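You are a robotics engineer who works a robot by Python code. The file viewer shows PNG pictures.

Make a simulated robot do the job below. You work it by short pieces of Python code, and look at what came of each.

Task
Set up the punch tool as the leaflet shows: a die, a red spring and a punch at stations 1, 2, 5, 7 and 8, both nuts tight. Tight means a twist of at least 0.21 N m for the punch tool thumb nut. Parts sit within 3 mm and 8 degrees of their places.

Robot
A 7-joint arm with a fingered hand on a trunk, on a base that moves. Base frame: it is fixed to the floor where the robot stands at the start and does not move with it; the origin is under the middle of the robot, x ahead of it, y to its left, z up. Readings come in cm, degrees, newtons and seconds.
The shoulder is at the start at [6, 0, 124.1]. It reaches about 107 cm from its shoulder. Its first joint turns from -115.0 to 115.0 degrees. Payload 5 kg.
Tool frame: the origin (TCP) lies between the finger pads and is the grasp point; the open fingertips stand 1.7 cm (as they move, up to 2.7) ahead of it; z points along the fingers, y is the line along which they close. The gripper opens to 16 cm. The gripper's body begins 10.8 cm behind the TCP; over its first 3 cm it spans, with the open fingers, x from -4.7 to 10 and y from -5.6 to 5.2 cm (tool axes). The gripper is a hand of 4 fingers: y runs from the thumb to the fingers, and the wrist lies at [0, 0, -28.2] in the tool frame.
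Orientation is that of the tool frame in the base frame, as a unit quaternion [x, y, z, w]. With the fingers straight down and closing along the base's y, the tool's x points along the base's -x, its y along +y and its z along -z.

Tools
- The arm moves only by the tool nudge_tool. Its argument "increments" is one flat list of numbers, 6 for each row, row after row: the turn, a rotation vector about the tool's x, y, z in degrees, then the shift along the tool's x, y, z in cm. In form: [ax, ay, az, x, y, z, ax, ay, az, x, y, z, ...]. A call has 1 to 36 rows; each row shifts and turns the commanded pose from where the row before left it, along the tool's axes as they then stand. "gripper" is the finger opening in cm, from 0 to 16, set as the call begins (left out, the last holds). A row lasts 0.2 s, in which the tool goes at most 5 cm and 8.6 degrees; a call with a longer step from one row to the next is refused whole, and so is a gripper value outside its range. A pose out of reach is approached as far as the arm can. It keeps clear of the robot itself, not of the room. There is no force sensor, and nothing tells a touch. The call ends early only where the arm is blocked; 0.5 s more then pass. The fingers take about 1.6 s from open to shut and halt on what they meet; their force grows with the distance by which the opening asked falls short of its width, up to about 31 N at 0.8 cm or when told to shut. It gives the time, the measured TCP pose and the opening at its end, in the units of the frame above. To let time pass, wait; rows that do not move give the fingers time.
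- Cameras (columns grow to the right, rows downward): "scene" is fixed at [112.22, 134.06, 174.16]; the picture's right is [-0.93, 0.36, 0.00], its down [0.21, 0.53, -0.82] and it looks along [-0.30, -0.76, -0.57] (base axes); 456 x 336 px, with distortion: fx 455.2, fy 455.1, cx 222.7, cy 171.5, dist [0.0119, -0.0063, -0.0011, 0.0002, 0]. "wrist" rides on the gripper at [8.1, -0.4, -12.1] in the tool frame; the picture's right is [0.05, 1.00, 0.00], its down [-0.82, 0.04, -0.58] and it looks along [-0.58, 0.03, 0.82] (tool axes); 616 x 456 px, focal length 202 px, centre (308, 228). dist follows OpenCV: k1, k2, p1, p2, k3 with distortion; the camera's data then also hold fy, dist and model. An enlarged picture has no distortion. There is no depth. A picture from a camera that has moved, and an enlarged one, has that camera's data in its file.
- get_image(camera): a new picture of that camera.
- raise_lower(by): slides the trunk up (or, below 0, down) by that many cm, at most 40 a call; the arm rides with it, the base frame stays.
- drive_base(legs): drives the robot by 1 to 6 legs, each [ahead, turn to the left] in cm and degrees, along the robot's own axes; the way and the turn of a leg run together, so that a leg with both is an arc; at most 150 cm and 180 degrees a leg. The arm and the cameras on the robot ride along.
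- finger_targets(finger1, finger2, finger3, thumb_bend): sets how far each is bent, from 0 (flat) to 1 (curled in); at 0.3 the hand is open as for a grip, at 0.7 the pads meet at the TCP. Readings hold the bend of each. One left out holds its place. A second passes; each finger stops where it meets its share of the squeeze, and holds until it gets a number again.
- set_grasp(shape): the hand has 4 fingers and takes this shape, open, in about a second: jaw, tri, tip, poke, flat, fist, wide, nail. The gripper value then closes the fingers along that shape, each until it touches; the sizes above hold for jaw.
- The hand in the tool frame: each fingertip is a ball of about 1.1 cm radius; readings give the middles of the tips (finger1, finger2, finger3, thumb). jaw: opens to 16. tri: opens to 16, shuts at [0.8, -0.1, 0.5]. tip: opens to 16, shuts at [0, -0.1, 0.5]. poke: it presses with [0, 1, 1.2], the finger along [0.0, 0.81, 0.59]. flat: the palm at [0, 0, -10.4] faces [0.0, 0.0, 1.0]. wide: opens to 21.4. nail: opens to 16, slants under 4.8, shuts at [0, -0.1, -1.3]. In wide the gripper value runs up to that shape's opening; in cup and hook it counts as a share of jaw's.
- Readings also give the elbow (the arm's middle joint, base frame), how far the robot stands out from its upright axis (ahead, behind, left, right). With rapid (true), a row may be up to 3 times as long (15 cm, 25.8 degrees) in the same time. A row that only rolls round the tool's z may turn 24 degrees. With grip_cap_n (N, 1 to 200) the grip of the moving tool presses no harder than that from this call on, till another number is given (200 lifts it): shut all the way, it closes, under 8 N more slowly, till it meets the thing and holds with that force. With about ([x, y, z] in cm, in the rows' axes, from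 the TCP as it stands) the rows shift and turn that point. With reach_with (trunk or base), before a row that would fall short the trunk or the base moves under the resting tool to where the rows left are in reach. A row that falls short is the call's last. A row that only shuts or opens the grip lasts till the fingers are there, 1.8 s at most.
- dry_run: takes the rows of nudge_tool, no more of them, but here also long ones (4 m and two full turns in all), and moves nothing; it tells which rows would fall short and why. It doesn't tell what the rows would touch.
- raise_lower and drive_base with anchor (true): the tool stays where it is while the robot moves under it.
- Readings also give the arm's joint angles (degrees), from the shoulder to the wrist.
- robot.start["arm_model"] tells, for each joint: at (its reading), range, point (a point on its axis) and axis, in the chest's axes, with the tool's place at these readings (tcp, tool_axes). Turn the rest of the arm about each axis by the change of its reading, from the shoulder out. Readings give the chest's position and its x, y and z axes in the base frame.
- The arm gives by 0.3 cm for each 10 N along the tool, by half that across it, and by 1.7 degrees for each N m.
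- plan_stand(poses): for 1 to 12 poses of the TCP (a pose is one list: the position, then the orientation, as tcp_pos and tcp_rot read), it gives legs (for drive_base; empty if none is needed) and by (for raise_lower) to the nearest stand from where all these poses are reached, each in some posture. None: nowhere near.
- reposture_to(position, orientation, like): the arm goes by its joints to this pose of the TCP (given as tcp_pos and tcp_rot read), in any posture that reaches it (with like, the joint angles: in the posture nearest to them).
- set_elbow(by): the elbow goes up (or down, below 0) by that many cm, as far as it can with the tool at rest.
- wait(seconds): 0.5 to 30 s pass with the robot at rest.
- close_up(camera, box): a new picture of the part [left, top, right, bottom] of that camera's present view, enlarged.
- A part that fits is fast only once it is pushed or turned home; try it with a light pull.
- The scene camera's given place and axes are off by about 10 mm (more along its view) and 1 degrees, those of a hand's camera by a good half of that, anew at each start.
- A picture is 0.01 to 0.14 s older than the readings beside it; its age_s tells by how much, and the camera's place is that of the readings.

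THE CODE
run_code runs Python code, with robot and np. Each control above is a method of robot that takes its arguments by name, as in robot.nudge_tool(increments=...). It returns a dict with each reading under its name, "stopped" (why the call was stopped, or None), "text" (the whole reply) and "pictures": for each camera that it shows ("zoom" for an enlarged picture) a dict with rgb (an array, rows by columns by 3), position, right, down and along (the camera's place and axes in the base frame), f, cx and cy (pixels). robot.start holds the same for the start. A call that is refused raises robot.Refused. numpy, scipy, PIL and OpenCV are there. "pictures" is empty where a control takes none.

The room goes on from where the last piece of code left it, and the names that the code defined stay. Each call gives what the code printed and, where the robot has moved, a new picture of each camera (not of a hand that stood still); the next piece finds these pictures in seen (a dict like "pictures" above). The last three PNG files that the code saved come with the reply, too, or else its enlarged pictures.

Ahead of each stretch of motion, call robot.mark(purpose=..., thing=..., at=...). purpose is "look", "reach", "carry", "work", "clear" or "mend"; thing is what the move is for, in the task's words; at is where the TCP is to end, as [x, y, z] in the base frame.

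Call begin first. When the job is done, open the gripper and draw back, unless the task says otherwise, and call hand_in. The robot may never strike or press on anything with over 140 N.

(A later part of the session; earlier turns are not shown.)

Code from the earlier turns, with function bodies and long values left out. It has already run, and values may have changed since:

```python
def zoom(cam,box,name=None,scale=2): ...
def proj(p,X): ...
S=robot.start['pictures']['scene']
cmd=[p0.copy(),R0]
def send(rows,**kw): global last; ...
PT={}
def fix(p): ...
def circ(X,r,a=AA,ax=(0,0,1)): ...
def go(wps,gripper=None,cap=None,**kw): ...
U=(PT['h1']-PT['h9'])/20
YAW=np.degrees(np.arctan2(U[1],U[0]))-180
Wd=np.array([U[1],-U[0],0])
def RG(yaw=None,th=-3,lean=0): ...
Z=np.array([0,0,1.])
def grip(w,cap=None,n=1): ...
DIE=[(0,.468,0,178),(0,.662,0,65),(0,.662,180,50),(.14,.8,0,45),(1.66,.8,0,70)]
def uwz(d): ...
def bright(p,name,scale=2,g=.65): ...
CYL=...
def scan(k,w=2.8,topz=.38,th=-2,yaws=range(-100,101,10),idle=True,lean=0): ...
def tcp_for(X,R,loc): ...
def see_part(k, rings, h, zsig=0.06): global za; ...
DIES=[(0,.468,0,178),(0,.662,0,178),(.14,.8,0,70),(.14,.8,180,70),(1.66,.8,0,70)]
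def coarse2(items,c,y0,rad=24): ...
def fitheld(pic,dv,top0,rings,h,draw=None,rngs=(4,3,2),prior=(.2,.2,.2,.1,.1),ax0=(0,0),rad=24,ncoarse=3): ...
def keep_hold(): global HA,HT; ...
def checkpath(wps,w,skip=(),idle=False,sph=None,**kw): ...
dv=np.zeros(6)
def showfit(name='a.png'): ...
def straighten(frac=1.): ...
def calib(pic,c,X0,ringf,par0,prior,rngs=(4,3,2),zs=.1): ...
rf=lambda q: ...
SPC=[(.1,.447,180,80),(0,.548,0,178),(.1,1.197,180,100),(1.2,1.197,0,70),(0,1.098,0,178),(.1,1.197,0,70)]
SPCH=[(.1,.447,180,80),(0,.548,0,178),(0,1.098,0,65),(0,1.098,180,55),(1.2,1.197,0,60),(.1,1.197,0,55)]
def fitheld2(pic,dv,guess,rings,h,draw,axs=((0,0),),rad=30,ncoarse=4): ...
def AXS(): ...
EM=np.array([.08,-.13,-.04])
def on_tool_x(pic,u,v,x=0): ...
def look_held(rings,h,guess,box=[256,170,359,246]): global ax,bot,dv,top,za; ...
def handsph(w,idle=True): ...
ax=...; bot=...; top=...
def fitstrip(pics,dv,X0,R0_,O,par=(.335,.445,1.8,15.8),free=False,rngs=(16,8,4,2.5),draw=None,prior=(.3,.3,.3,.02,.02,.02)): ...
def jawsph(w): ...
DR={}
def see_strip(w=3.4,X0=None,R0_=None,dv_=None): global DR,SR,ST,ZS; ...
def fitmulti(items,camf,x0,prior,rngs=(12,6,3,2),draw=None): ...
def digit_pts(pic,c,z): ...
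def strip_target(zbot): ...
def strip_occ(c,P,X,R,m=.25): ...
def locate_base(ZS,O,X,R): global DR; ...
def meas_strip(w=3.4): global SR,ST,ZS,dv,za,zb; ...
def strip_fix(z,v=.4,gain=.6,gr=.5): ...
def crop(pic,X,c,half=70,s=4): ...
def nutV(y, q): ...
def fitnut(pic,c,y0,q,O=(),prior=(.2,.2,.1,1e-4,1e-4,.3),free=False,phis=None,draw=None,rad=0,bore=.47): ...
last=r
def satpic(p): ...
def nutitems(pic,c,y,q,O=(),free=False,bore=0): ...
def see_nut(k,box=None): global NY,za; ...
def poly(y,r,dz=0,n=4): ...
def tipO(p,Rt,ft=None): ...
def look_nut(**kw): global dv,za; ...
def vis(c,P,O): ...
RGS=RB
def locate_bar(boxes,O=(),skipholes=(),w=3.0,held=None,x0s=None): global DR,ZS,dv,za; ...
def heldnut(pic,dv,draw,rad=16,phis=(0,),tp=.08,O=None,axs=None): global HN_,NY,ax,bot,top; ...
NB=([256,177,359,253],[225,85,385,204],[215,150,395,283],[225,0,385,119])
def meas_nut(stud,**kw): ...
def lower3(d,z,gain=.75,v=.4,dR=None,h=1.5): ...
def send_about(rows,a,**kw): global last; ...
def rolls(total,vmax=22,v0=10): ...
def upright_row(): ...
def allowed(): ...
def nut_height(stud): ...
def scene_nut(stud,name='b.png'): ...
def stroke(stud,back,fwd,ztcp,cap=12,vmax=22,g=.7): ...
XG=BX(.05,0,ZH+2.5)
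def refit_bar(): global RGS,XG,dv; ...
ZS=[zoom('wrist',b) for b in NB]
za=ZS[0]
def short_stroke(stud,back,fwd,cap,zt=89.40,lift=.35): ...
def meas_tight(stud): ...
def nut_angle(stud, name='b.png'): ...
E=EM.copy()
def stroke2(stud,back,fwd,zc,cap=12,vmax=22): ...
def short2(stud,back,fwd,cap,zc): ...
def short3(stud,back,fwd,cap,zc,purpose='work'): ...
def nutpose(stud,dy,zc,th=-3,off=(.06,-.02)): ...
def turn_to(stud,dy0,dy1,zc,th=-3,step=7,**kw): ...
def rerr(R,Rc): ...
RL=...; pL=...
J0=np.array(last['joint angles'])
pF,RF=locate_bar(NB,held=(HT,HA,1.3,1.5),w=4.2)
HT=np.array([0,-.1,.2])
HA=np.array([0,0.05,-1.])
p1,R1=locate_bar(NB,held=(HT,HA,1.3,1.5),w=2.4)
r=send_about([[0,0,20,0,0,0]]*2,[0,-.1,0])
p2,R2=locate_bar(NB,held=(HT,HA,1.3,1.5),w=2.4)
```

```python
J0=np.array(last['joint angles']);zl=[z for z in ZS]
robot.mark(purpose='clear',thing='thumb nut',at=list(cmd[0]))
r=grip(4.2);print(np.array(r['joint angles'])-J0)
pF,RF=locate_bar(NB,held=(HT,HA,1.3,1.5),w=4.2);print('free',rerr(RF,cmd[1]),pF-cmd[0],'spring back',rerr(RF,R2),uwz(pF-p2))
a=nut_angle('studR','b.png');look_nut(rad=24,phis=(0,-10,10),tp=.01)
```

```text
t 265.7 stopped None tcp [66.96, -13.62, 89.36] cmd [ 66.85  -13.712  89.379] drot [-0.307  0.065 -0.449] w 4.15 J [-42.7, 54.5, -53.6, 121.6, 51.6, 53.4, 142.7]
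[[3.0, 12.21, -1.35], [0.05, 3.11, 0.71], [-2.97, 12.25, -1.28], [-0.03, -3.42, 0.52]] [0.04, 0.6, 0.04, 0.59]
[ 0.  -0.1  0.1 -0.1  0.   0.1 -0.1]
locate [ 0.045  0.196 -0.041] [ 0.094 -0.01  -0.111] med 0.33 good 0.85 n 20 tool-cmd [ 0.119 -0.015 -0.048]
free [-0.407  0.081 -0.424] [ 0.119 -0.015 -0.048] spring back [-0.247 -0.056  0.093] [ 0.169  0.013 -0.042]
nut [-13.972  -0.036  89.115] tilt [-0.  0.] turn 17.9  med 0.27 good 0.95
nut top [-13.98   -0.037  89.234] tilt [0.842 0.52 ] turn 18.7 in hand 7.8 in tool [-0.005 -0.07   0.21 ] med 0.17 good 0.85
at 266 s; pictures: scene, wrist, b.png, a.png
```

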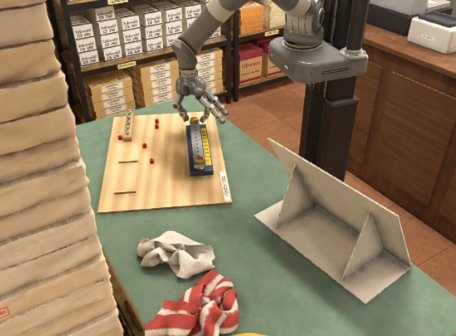

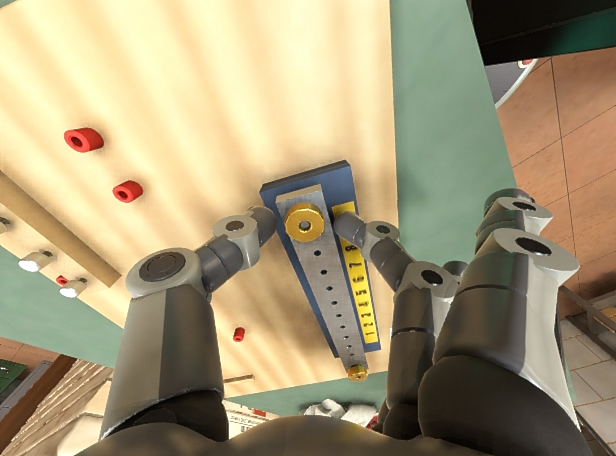

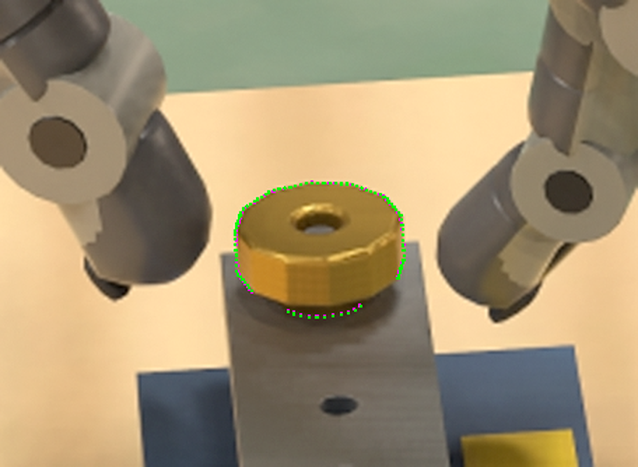

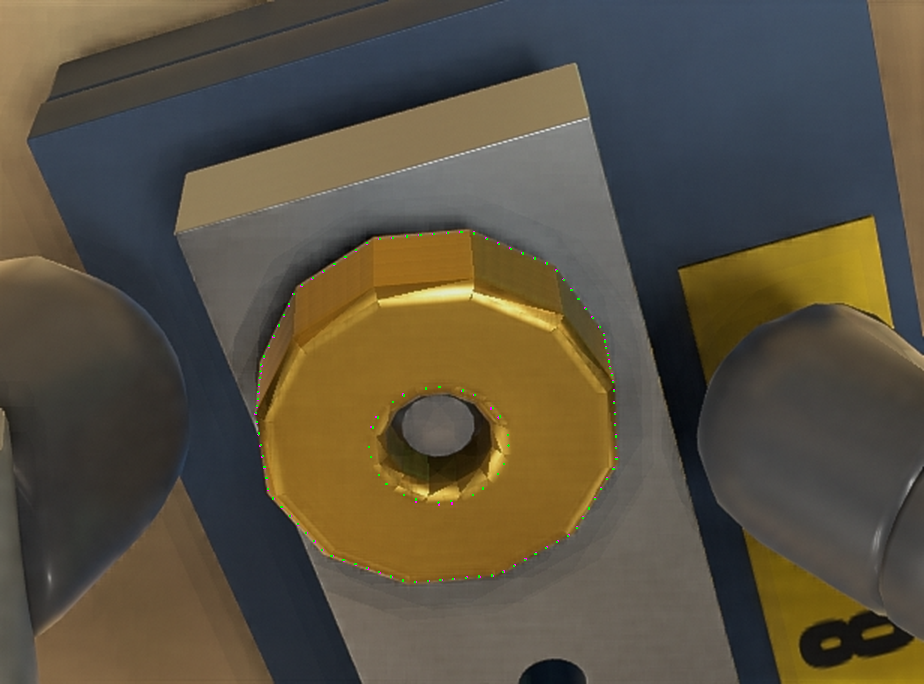

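```python
CYL['onR']=[np.r_[PT['studR'][:2],89.16],1.5]
for k in ['sp1','sp2','sp3','sp4','sp5']:
    scan(k,2.8,.3,-2,range(-210,61,15))
print(DIES,DIE,SPC,SPCH)
u,v=proj(fix(S),PT['sp4']);zb=zoom('scene',[u-40,v-40,u+36,v+24]);bright(zb,'b.png',1.8,.8)
w0=robot.get_image(camera='wrist')['pictures']['wrist'];u,v=proj(fix(w0),PT['sp2']);zc=zoom('wrist',[u-51,v-38,u+52,v+38]);bright(zc,'a.png',1.5,.8)
```

```text
sp1 -210:1.6blue -195:1.0blue -180:3.1sp2 -165:2.5sp2 -150:1.8sp2 -135:1.1sp2 -120:0.4sp2 -105:-0.2sp2 -90:-0.4sp2 -75:-0.2sp2 -60:0.3sp2 -45:-0.8rack -30:-1.1rack -15:-1.1p2 0:-1.1rack 15:-1.1p2 30:-1.1p3 45:-1.1p4 60:0.3rack
sp2 -210:-0.5blue -195:0.2blue -180:-0.5bar -165:1.7blue -150:2.0sp1 -135:1.3sp1 -120:0.4sp1 -105:-0.3sp1 -90:-0.6sp1 -75:-0.3sp1 -60:0.3p1 -45:-0.8rack -30:-1.1rack -15:-1.1rack 0:-1.1rack 15:-1.1rack 30:-1.1p4 45:-1.1p5 60:0.3rack
sp3 -210:-1.1rack -195:-1.1rack -180:-1.1rack -165:-1.1rack -150:-1.1rack -135:-1.3p4 -120:-1.3p4 -105:-0.5rack -90:-1.1p2 -75:-0.4rack -60:-1.1rack -45:-1.3rack -30:-1.3rack -15:-1.6p5 0:-1.6p5 15:-1.3rack 30:-1.3rack 45:-1.3rack 60:-1.2rack
sp4 -210:2.4rack -195:2.3blue -180:2.6blue -165:2.3blue -150:2.8blue -135:2.4sp2 -120:1.4sp2 -105:2.2sp2 -90:0.9rack -75:-1.1rack -60:-1.1p5 -45:-1.1p4 -30:-1.2p5 -15:-0.8rack 0:1.4rack 15:2.0blk2 30:0.3blk2 45:-0.1blk2 60:-0.1blk2
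sp5 -210:0.7blue -195:0.3blue -180:0.6blue -165:0.3blue -150:0.7blue -135:1.5blue -120:3.2sp4 -105:0.6sp4 -90:-0.6sp4 -75:1.2sp4 -60:-0.6sp4 -45:0.7sp4 -30:-0.1blk2 -15:0.7blk2 0:0.1blk2 15:0.0blk2 30:2.2blk2 45:3.0blk2 60:3.5blk1
[(0, 0.468, 0, 178), (0, 0.662, 0, 178), (0.14, 0.8, 0, 70), (0.14, 0.8, 180, 70), (1.66, 0.8, 0, 70)] [(0, 0.468, 0, 178), (0, 0.662, 0, 65), (0, 0.662, 180, 50), (0.14, 0.8, 0, 45), (1.66, 0.8, 0, 70)] [(0.1, 0.447, 180, 80), (0, 0.548, 0, 178), (0.1, 1.197, 180, 100), (1.2, 1.197, 0, 70), (0, 1.098, 0, 178), (0.1, 1.197, 0, 70)] [(0.1, 0.447, 180, 80), (0, 0.548, 0, 178), (0, 1.098, 0, 65), (0, 1.098, 180, 55), (1.2, 1.197, 0, 60), (0.1, 1.197, 0, 55)]
at 266 s; pictures: b.png, a.png
```

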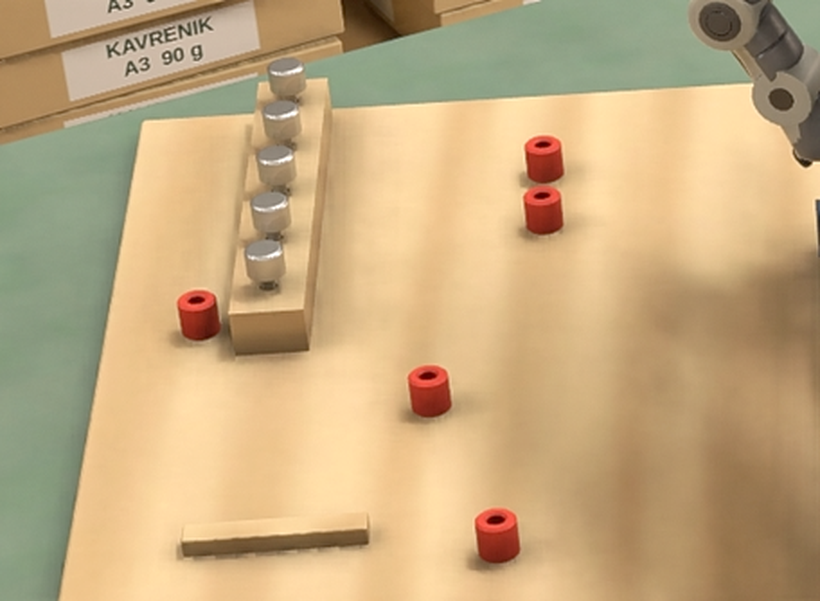

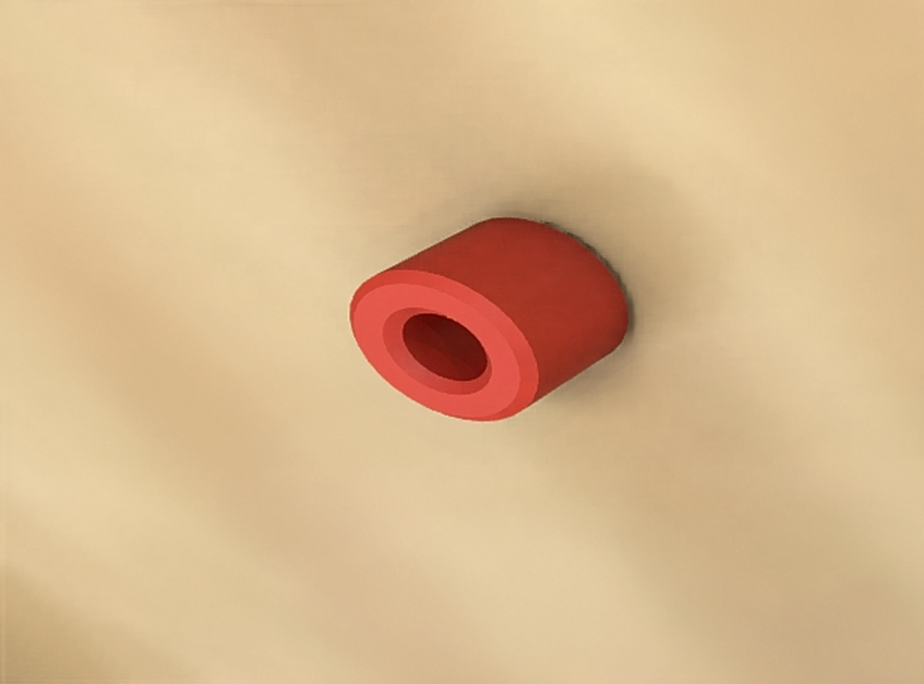

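```python
scan('sp3',2.6,.3,-2,range(60,151,10))
scan('sp3',2.6,.3,-2,range(60,151,10),lean=-6)
scan('sp3',2.6,.3,-2,range(60,151,10),lean=6)
sf=lambda q:[(q[0],q[1],180,80),(0,q[2],0,178),(q[0],q[4],180,85),(q[5],q[4],0,75),(0,q[3],0,178),(q[0],q[4],0,70)]
c=fix(zc);d=c['position']-PT['sp2'];a0=np.arctan2(d[1],d[0]);q0=[.11,.35,.46,.69,.8,1.5]
items=[(zc,(lambda y,c,dz=dz,rad=rad,m=m,hw=hw:circ(y[:3]-Z*dz,rad,a0+np.radians(m+np.linspace(-hw,hw,int(hw/3))))),0) for dz,rad,m,hw in sf(q0)[:4]]
X0=coarse2(items,c,np.r_[PT['sp2'],0,0],40)[:3];print(X0-PT['sp2'])
y=calib(zc,c,X0,sf,q0,[.03,.05,.05,.05,.05,.1],rngs=(6,4,3,2),zs=.05)
```

```text
sp3 60:-1.2rack 70:-0.8rack 80:-0.3rack 90:0.2rack 100:0.1rack 110:-0.4rack 120:-0.8rack 130:-1.1rack 140:-1.1rack 150:-1.1rack
sp3 60:-1.2rack 70:-0.8rack 80:-0.4rack 90:0.1rack 100:0.1rack 110:-0.4rack 120:-0.7rack 130:-1.1rack 140:-1.1rack 150:-1.1rack
sp3 60:-1.1rack 70:-0.7rack 80:-0.2rack 90:0.2rack 100:0.0rack 110:-0.4rack 120:-0.8rack 130:-1.1rack 140:-1.1rack 150:-1.1rack
[ 0.208 -0.054  0.032]
[ 80.229 -22.468  84.57    0.105   0.361   0.461   0.706   0.805   1.587] 0.11839732816907755 0.9
at 266 s; pictures: a.png
```

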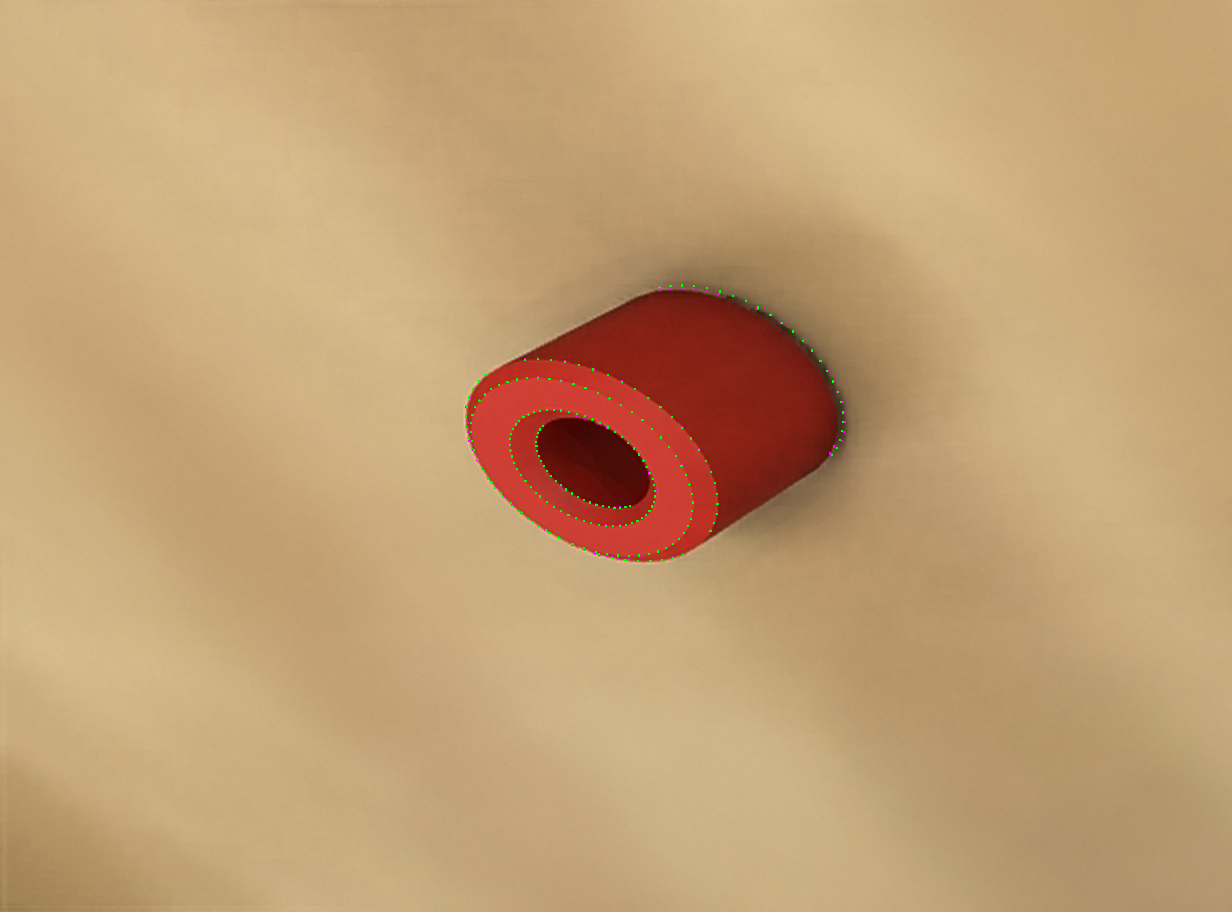

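```python
SPR=[(0.1,0.36,180,80),(0,0.46,0,178),(0.1,0.8,180,85),(1.5,0.8,0,75),(0,0.70,0,178),(0.1,0.8,0,70)]
SPRH=[(0.1,0.36,180,80),(0,0.46,0,178),(0.1,0.8,180,50),(1.5,0.8,0,65),(0,.7,0,55),(0.1,.8,0,45)]
for k in ['sp1','sp2','sp3','sp4','sp5']: PT[k][2]=84.56;CYL[k][0]=PT[k].copy()
GS=np.array([0,-.05,.3])
def pick2(k,Rp,G,rings,w,thing,zt=92.0,skip=(),h=1.2,minc=.2,w0=None,mid=None):
    # rises with the present opening (w0), then narrows on the way
    global E
    E=EM.copy();tgt=tcp_for(PT[k],Rp,G);up=cmd[0].copy();up[2]=zt
    wps=[(up,cmd[1])]+([mid] if mid else [])+[(np.r_[tgt[:2],max(zt-2,tgt[2]+4)],Rp),(tgt+h*Z,Rp)]
    c=checkpath(wps,max(w,w0 or 0),skip=(k,)+tuple(skip));assert c[0]>minc,c
    robot.mark(purpose='reach',thing=thing,at=list(tgt));r=go(wps,gripper=w if w0 is None else w0);assert not r['stopped']
    print(allowed());return see_part(k,rings,0)
loc=pick2('sp1',RG(YAW-180,-2),GS,SPR,3.6,'red spring',zt=92.3,minc=.1,w0=3.8)
```

```text
path clearance (0.51, 'onR', 0) every row is in reach
t 267.8 stopped None tcp [78.41, -26.59, 86.12] cmd [ 78.747 -26.635  86.102] drot [-0.202  0.043  0.062] w 3.75 J [-17.7, 64.6, -46.8, 94.6, 42.2, 59.7, 123.5]
["joints allow a turn about the tool's z of: [70.0, -360.0]"]
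sp1 seen-known [0.059 0.076 0.039] in tool [-0.076 -0.38   1.482] med 0.11 good 0.69 tool-cmd [-0.128 -0.092 -0.008]
at 268 s; pictures: scene, wrist, a.png
```

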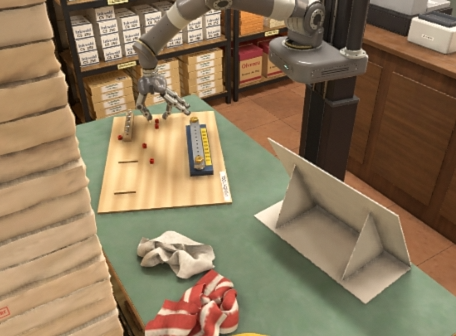

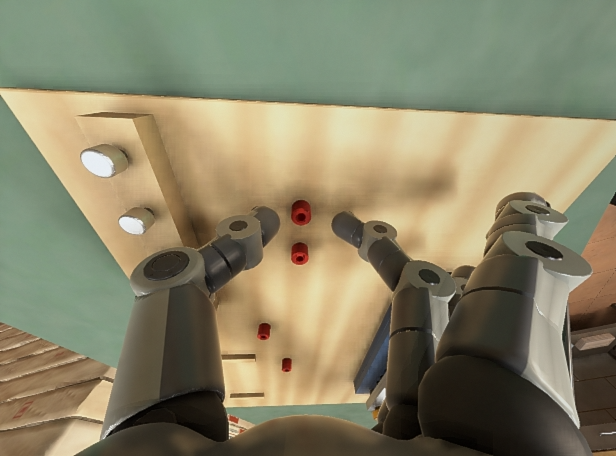

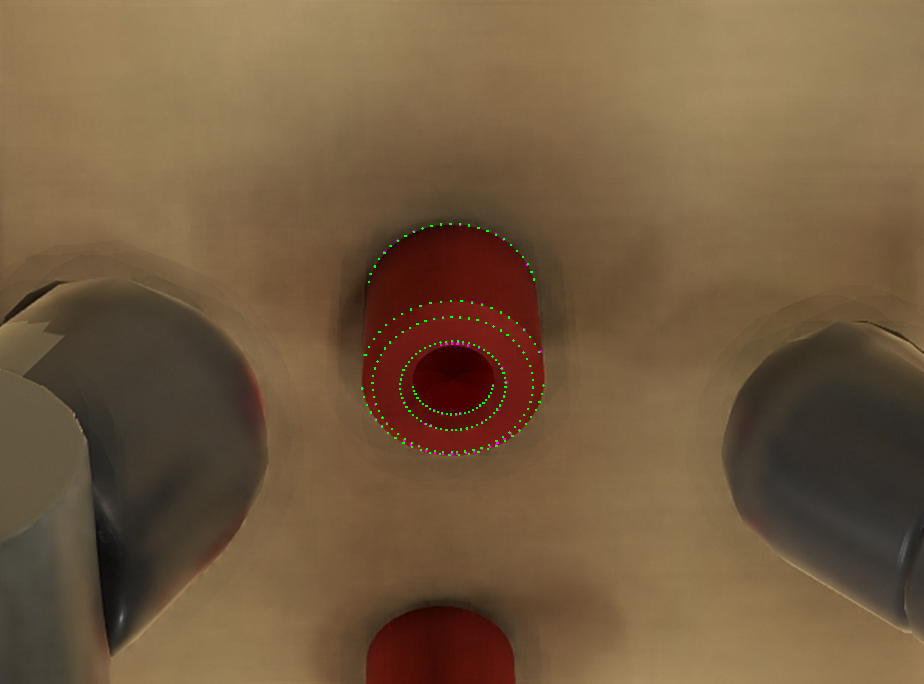

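```python
SPR=[(0.1,0.36,180,130),(0.1,0.8,180,88),(1.5,0.8,0,80),(0,0.46,180,120),(0.1,0.8,0,70)]
SPRH=[(0.1,0.36,180,130),(0.1,0.8,180,50),(1.5,0.8,0,70),(0,0.46,180,120),(0.1,.8,0,45)]
def settle3(k,loc,G,rings,w=None,g=.8,tol=(.13,.2,.13)):
    d=cmd[1].apply((loc-G)*[g,g,1]);t=cmd[0]+d
    go([(np.r_[t[:2],cmd[0][2]+.4*d[2]],cmd[1]),(t,cmd[1])],gripper=w,v=.8,vstart=.6,vend=.5,blend=.3);loc=see_part(k,rings,0)
    return loc
loc=settle3('sp1',loc,GS,SPR,w=2.8)
```

```text
t 268.7 stopped None tcp [78.91, -26.74, 84.85] cmd [ 78.978 -26.634  84.911] drot [-0.04   0.024 -0.03 ] w 2.72 J [-17.3, 66.0, -46.2, 93.6, 43.2, 59.0, 123.7]
sp1 seen-known [-0.098  0.    -0.004] in tool [ 0.071 -0.019  0.315] med 0.11 good 0.88 tool-cmd [-0.126 -0.166 -0.04 ]
at 269 s; pictures: scene, wrist, a.png
```

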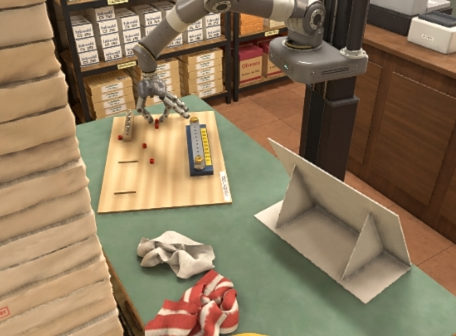

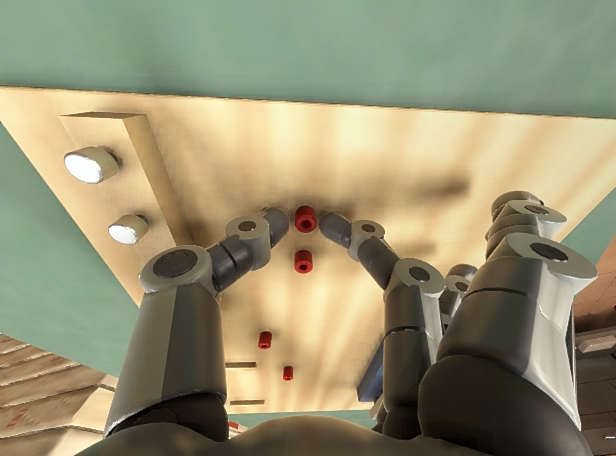

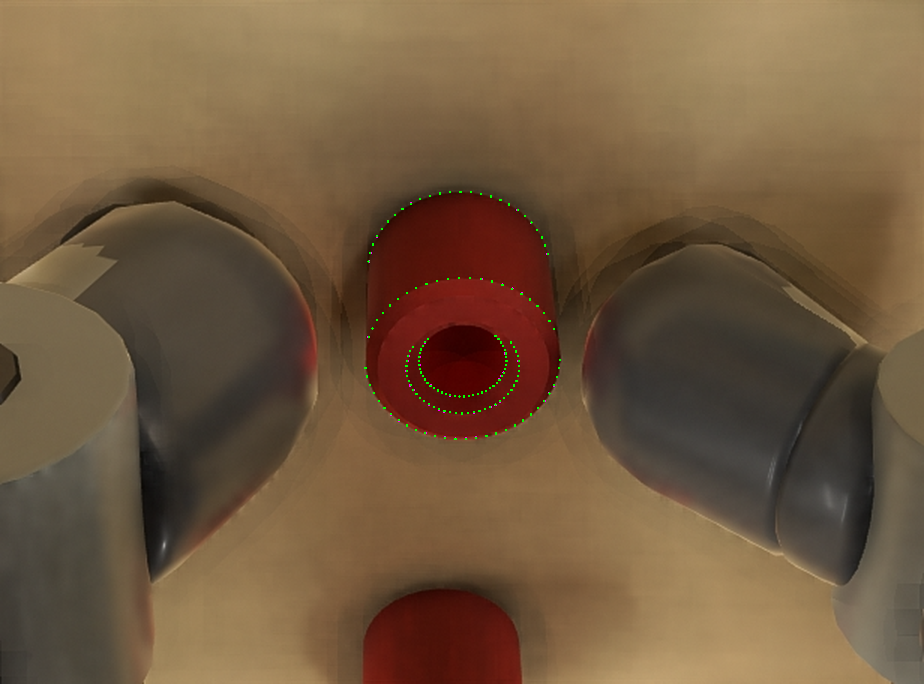

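```python
grip(0,6);g=look_held(SPRH,1.6,loc)
```

```text
t 270.2 stopped None tcp [78.94, -26.74, 84.83] cmd [ 78.978 -26.634  84.911] drot [-0.04   0.021  0.131] w 1.27 J [-17.3, 66.0, -46.1, 93.6, 43.2, 58.9, 123.7]
[[2.96, 11.53, -0.75], [0.03, 1.56, 0.67], [-2.94, 11.25, -0.57], [-0.01, -1.87, 0.45]] [0.1, 0.68, 0.12, 0.67]
held top [ 78.892 -26.87   84.58 ] tilt u,w deg [-0.014 -1.438] med 0.11 good 0.69
in tool [ 0.068 -0.042  0.272]
at 270 s; pictures: scene, wrist, a.png
```

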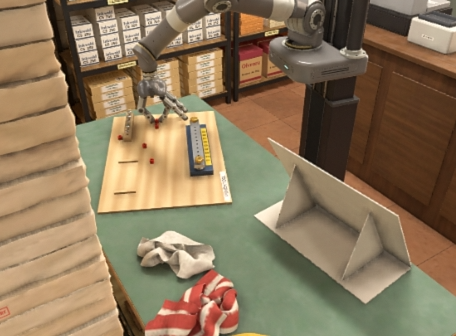

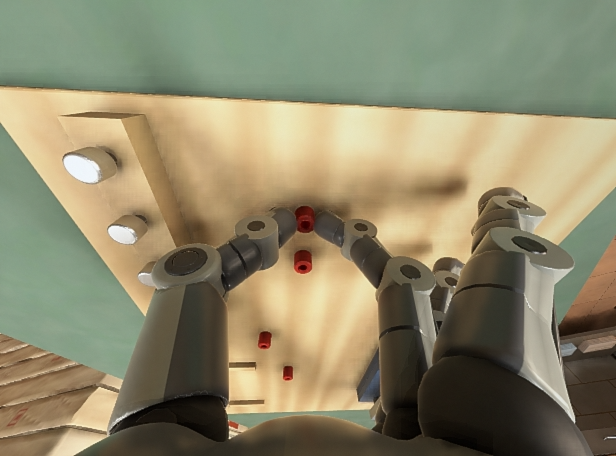

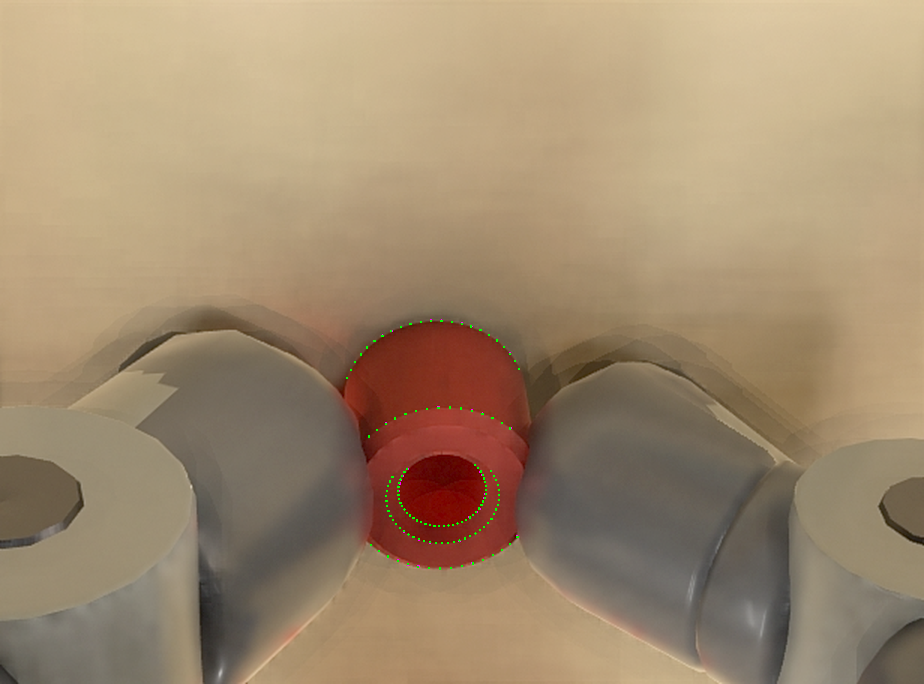

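```python
SB=([256,172,359,248],[225,85,385,204],[215,150,395,283],[256,232,359,308])
def carry2(X,R,hold,thing,zt=91.6,w=1.6,skip=(),minc=.2,zv=None):
    global E
    E=EM.copy();tgt=tcp_for(X,R,hold);up=cmd[0].copy();up[2]=zt
    wps=[(up,cmd[1]),(np.r_[tgt[:2],max(zt,tgt[2]+1.2)],R),(tgt,R)];kw=dict(vstart=.9,vend=.7,blend=2.5)
    c=checkpath(wps,w,skip=skip,idle=True,**kw);assert c[0]>minc,c
    robot.mark(purpose='carry',thing=thing,at=list(tgt));r=go(wps,**kw);assert not r['stopped'];print(allowed());return r
def meas_spring(st):
    global top,ax,bot
    locate_bar(SB,held=(HT,HA,1.6,.8),w=1.4,skipholes=[int(k[2:]) for k in CYL if k[:2]=='on' and k[2:].isdigit()])
    top,ax,bot=fitheld2(za,dv,HT,SPRH,1.6,DR,AXS(),ncoarse=3);keep_hold();d=bot-PT['g%d'%st];print('foot - hole',uwz(d),'in tool',HT);showfit();return d
CYL.pop('sp1')
carry2(PT['g7']+.55*Z,RG(YAW-180,-2),HT-1.6*HA,'red spring');d=meas_spring(7)
```

```text
path clearance (0.69, 'bar', 10) every row is in reach
t 272.9 stopped None tcp [69.15, -4.99, 90.01] cmd [69.173 -4.83  90.12 ] drot [-0.04   0.024 -0.03 ] w 1.17 J [-49.6, 51.8, -50.1, 118.7, 48.4, 51.4, 138.4]
["joints allow a turn about the tool's z of: [60.0, -360.0]"]
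locate [-0.11   0.242  0.024] [ 0.231  0.074 -0.083] med 0.34 good 0.93 n 34 tool-cmd [ 0.026 -0.224 -0.11 ]
held top [69.209 -5.124 89.716] tilt u,w deg [ 0.102 -1.535] med 0.10 good 0.95
foot - hole [-0.105 -0.033  0.46 ] in tool [ 0.064 -0.039  0.292]
at 273 s; pictures: scene, wrist, a.png
```

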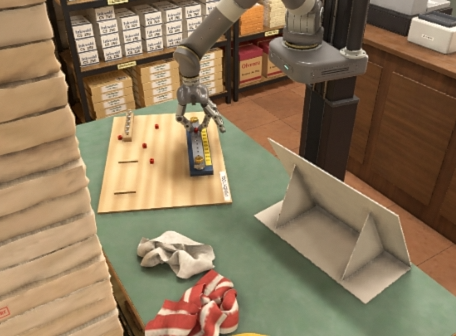

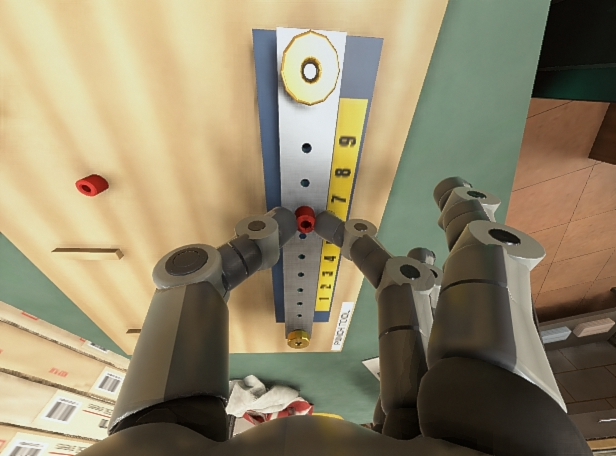

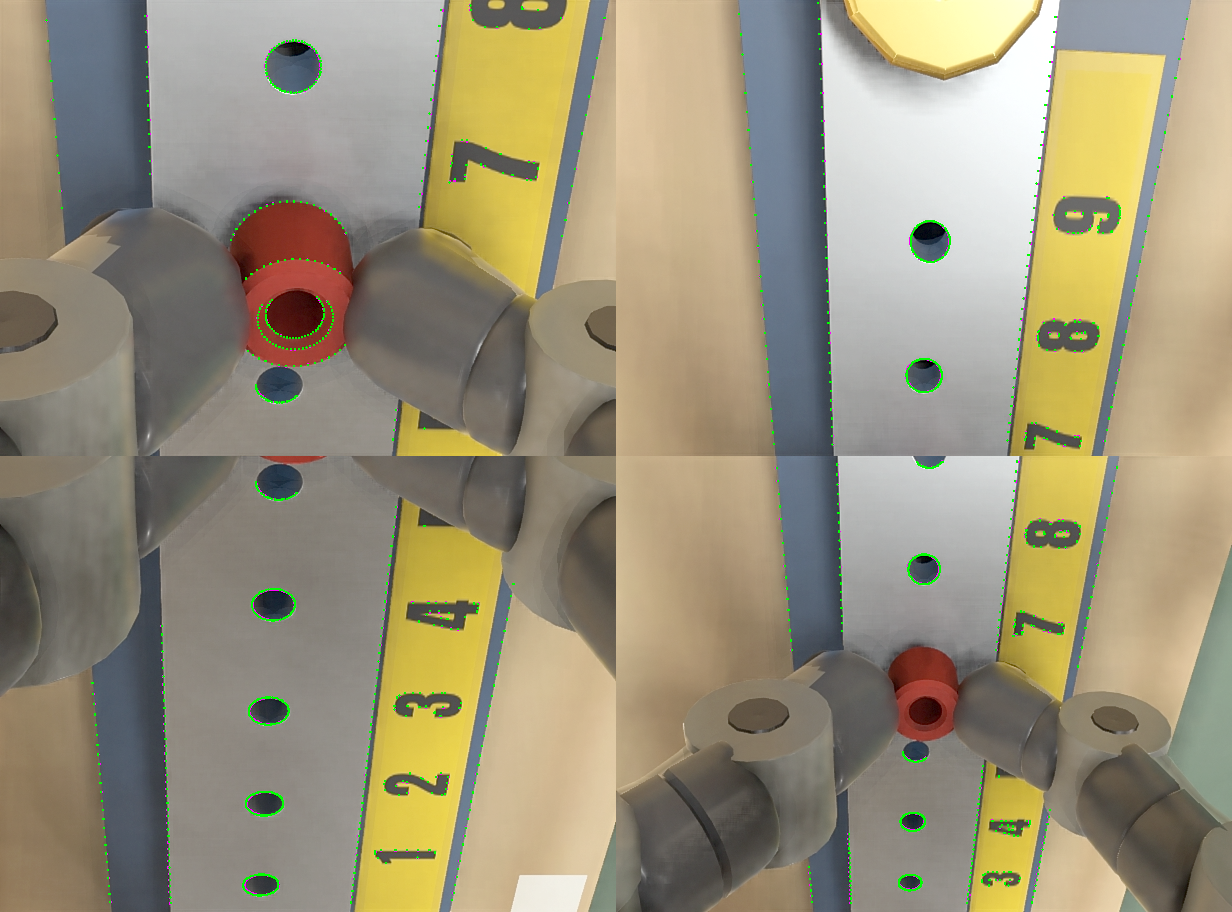

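```python
lower3(d,0.03,gain=.75,dR=straighten(.5),h=1.6);d=meas_spring(7)
```

```text
t 273.5 stopped None tcp [69.25, -4.79, 89.5] cmd [69.242 -4.768 89.691] drot [ 0.155  0.068 -0.028] w 1.17 J [-49.1, 52.6, -49.6, 117.8, 48.2, 52.0, 138.6]
locate [-0.087  0.189 -0.078] [ 0.071  0.069 -0.067] med 0.33 good 0.93 n 33 tool-cmd [ 0.094 -0.098 -0.097]
held top [69.343 -4.939 89.305] tilt u,w deg [ 0.075 -1.07 ] med 0.11 good 0.93
foot - hole [0.109 0.035 0.049] in tool [ 0.067 -0.039  0.288]
at 274 s; pictures: scene, wrist, a.png
```

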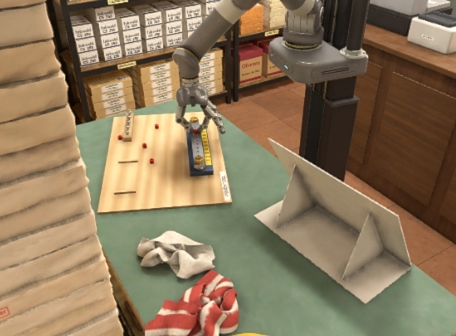

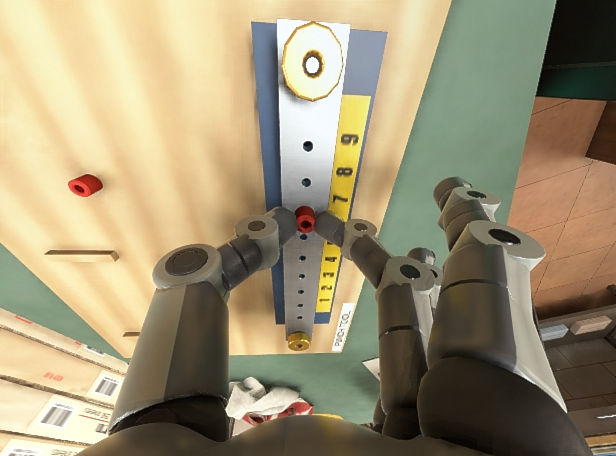

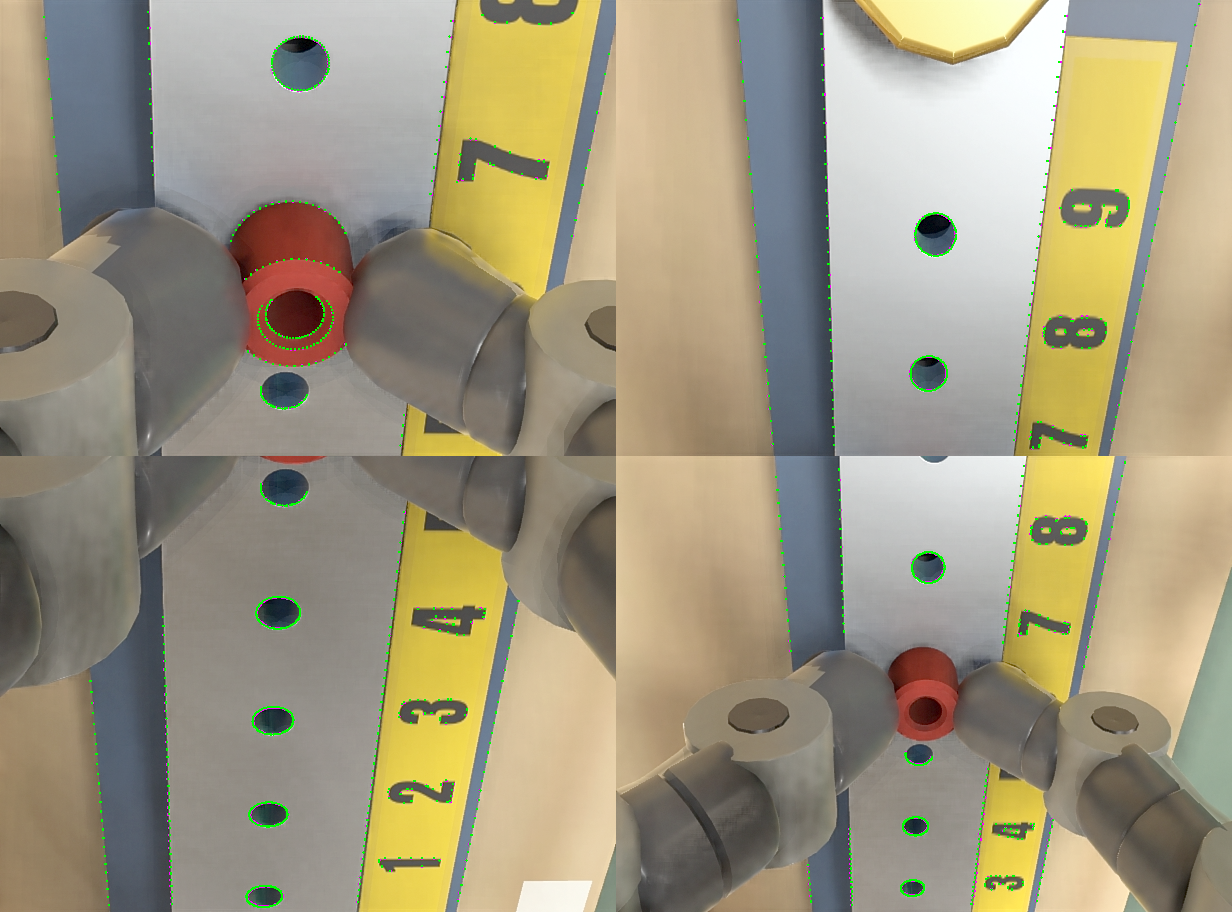

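```python
XG0=XG.copy();RGS0=RGS;PT0={k:v.copy() for k,v in PT.items()}
CYL['onx']=[top.copy(),.8];refit_bar();CYL.pop('onx');print('strip moved',uwz(XG-XG0),np.degrees((RGS*RGS0.inv()).as_rotvec()))
lower3(d,-.02,gain=.45,h=1.6);d=meas_spring(7)
```

```text
locate [-0.115 -0.001 -0.085] [ 0.012  0.082 -0.066] med 0.21 good 0.95
strip [ 0.048 -0.022 87.656] roll,pitch,yaw [-0.002  0.002 -0.116]  med 0.28 good 0.98 n 21
ends [ 0.048  0.006 -0.001] [ 0.048 -0.05  -0.   ]
strip moved [ 0.004 -0.015  0.001] [ 0.013 -0.004  0.068]
t 274.0 stopped None tcp [69.25, -4.85, 89.57] cmd [69.214 -4.812 89.622] drot [ 0.155  0.068 -0.028] w 1.17 J [-49.2, 52.5, -49.6, 118.0, 48.3, 51.9, 138.5]
locate [-0.123  0.08   0.037] [ 0.017  0.13  -0.025] med 0.32 good 0.95 n 34 tool-cmd [ 0.018 -0.009 -0.048]
held top [69.239 -4.892 89.284] tilt u,w deg [ 0.051 -1.249] med 0.11 good 0.93
foot - hole [ 0.124 -0.063  0.028] in tool [ 0.066 -0.038  0.289]
at 274 s; pictures: scene, wrist, a.png
```

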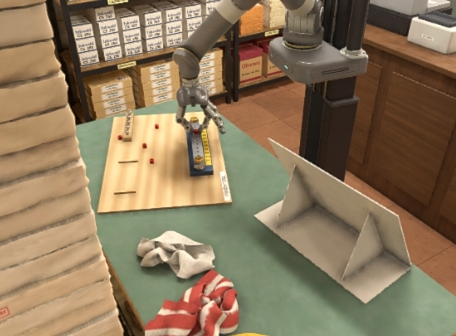

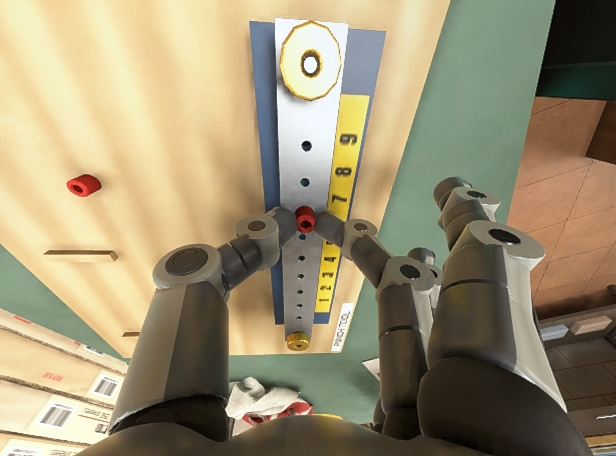

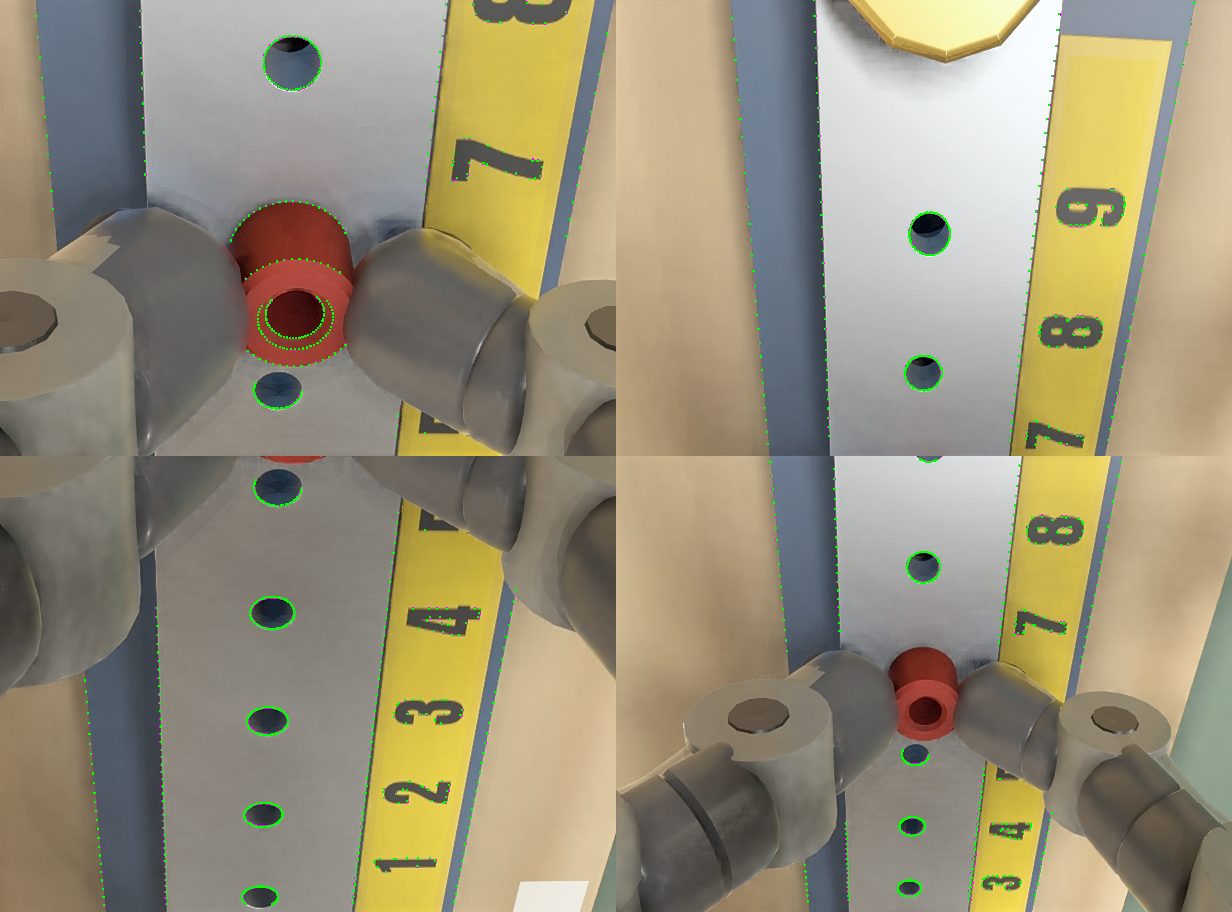

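```python
go([(cmd[0]-.10*U+.025*Wd+.01*Z,cmd[1])],v=.3,vstart=.3,vend=.3);d=meas_spring(7)
```

```text
t 274.6 stopped None tcp [69.33, -4.97, 89.5] cmd [69.212 -4.915 89.632] drot [ 0.155  0.068 -0.028] w 1.17 J [-49.0, 52.5, -49.6, 118.0, 48.3, 51.9, 138.3]
locate [-0.023 -0.001  0.107] [0.019 0.139 0.013] med 0.31 good 0.95 n 34 tool-cmd [ 0.016 -0.026 -0.069]
held top [69.234 -5.011 89.272] tilt u,w deg [ 0.018 -1.236] med 0.11 good 0.93
foot - hole [ 0.009 -0.037  0.016] in tool [ 0.065 -0.037  0.29 ]
at 275 s; pictures: scene, wrist, a.png
```

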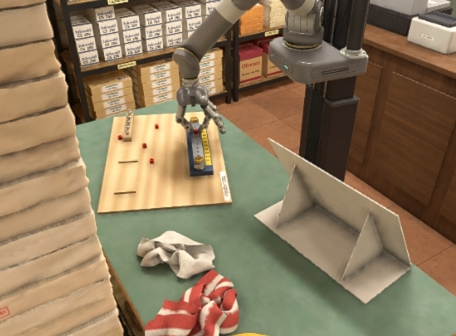

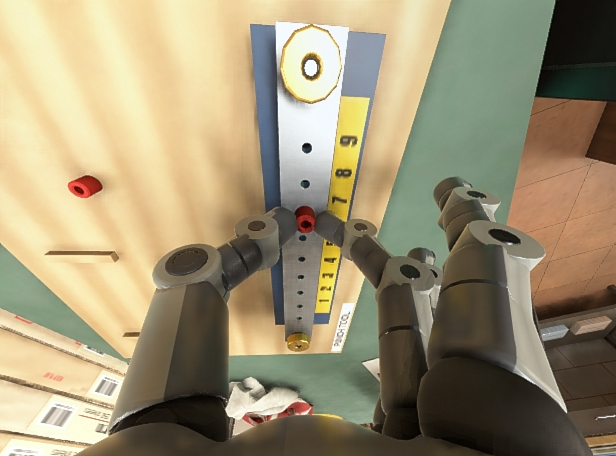

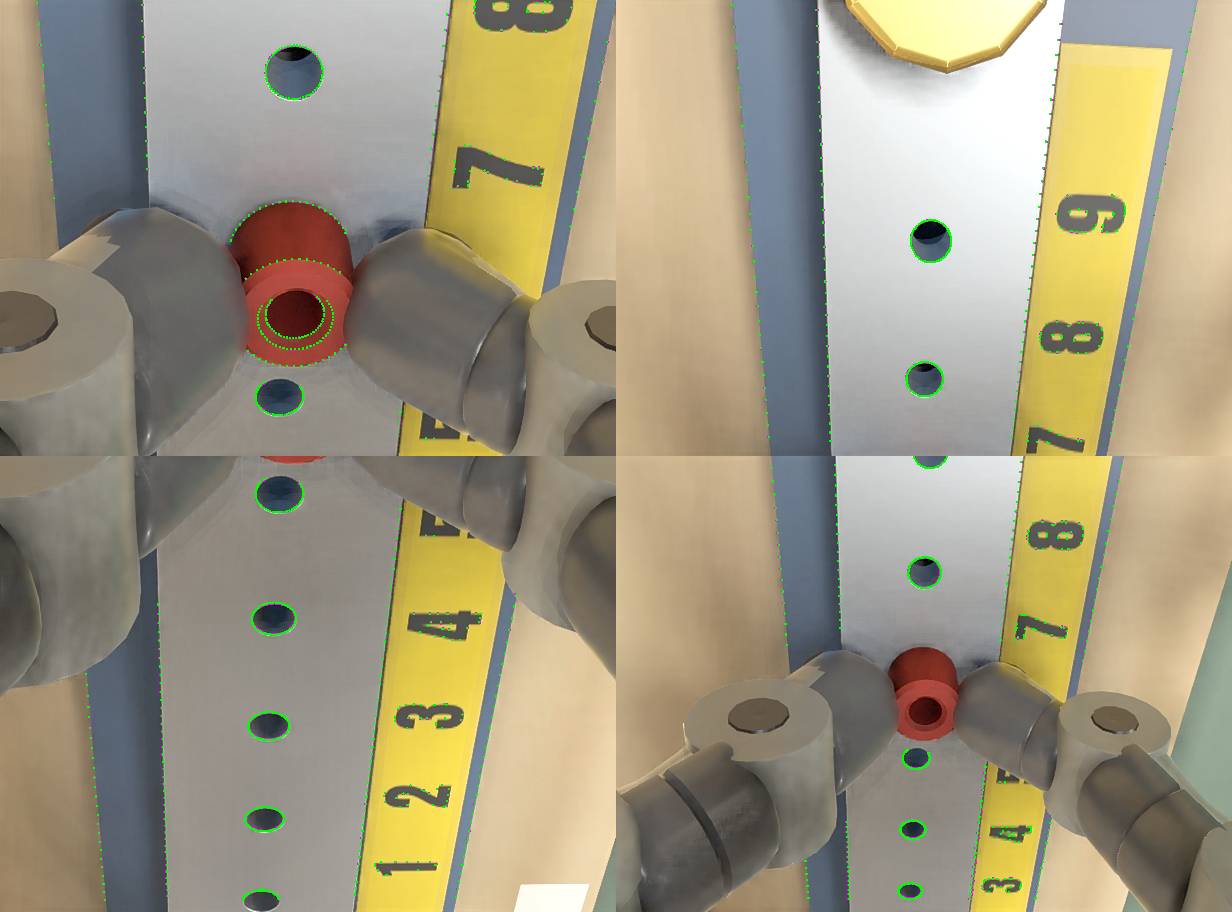

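```python
SPOS={}
def seen_spring(st,w=2.8):
    X=PT['g%d'%st]+1.6*Z;CYL['on%d'%st]=[X.copy(),.8]
    locate_bar(SB,w=w,skipholes=[int(k[2:]) for k in CYL if k[:2]=='on' and k[2:].isdigit()])
    t,a,b=fitheld(za,dv,X,SPR,1.6,draw=DR,rngs=(6,4,3,2),prior=(.2,.2,.02,.004,.004),rad=24)
    SPOS[st]=t;print('spring %d - hole'%st,uwz(t-X));showfit()
def release_spring(st):
    robot.mark(purpose='clear',thing='red spring',at=list(cmd[0]));grip(2.9);seen_spring(st)
release_spring(7)
```

```text
t 276.1 stopped None tcp [69.32, -4.96, 89.5] cmd [69.212 -4.915 89.632] drot [ 0.155  0.068 -0.028] w 2.87 J [-49.0, 52.5, -49.6, 118.0, 48.3, 51.9, 138.4]
[[2.98, 12.31, -1.34], [0.01, 2.45, 0.64], [-3.06, 12.4, -1.36], [0.03, -2.72, 0.39]] [0.02, 0.63, 0.02, 0.63]
locate [-0.014  0.021  0.106] [0.055 0.114 0.003] med 0.30 good 0.95 n 34 tool-cmd [ 0.037 -0.041 -0.08 ]
held top [69.263 -5.027 89.225] tilt u,w deg [ 0.007 -0.051] med 0.10 good 0.99
spring 7 - hole [ 0.001 -0.04  -0.031]
at 276 s; pictures: scene, wrist, a.png
```

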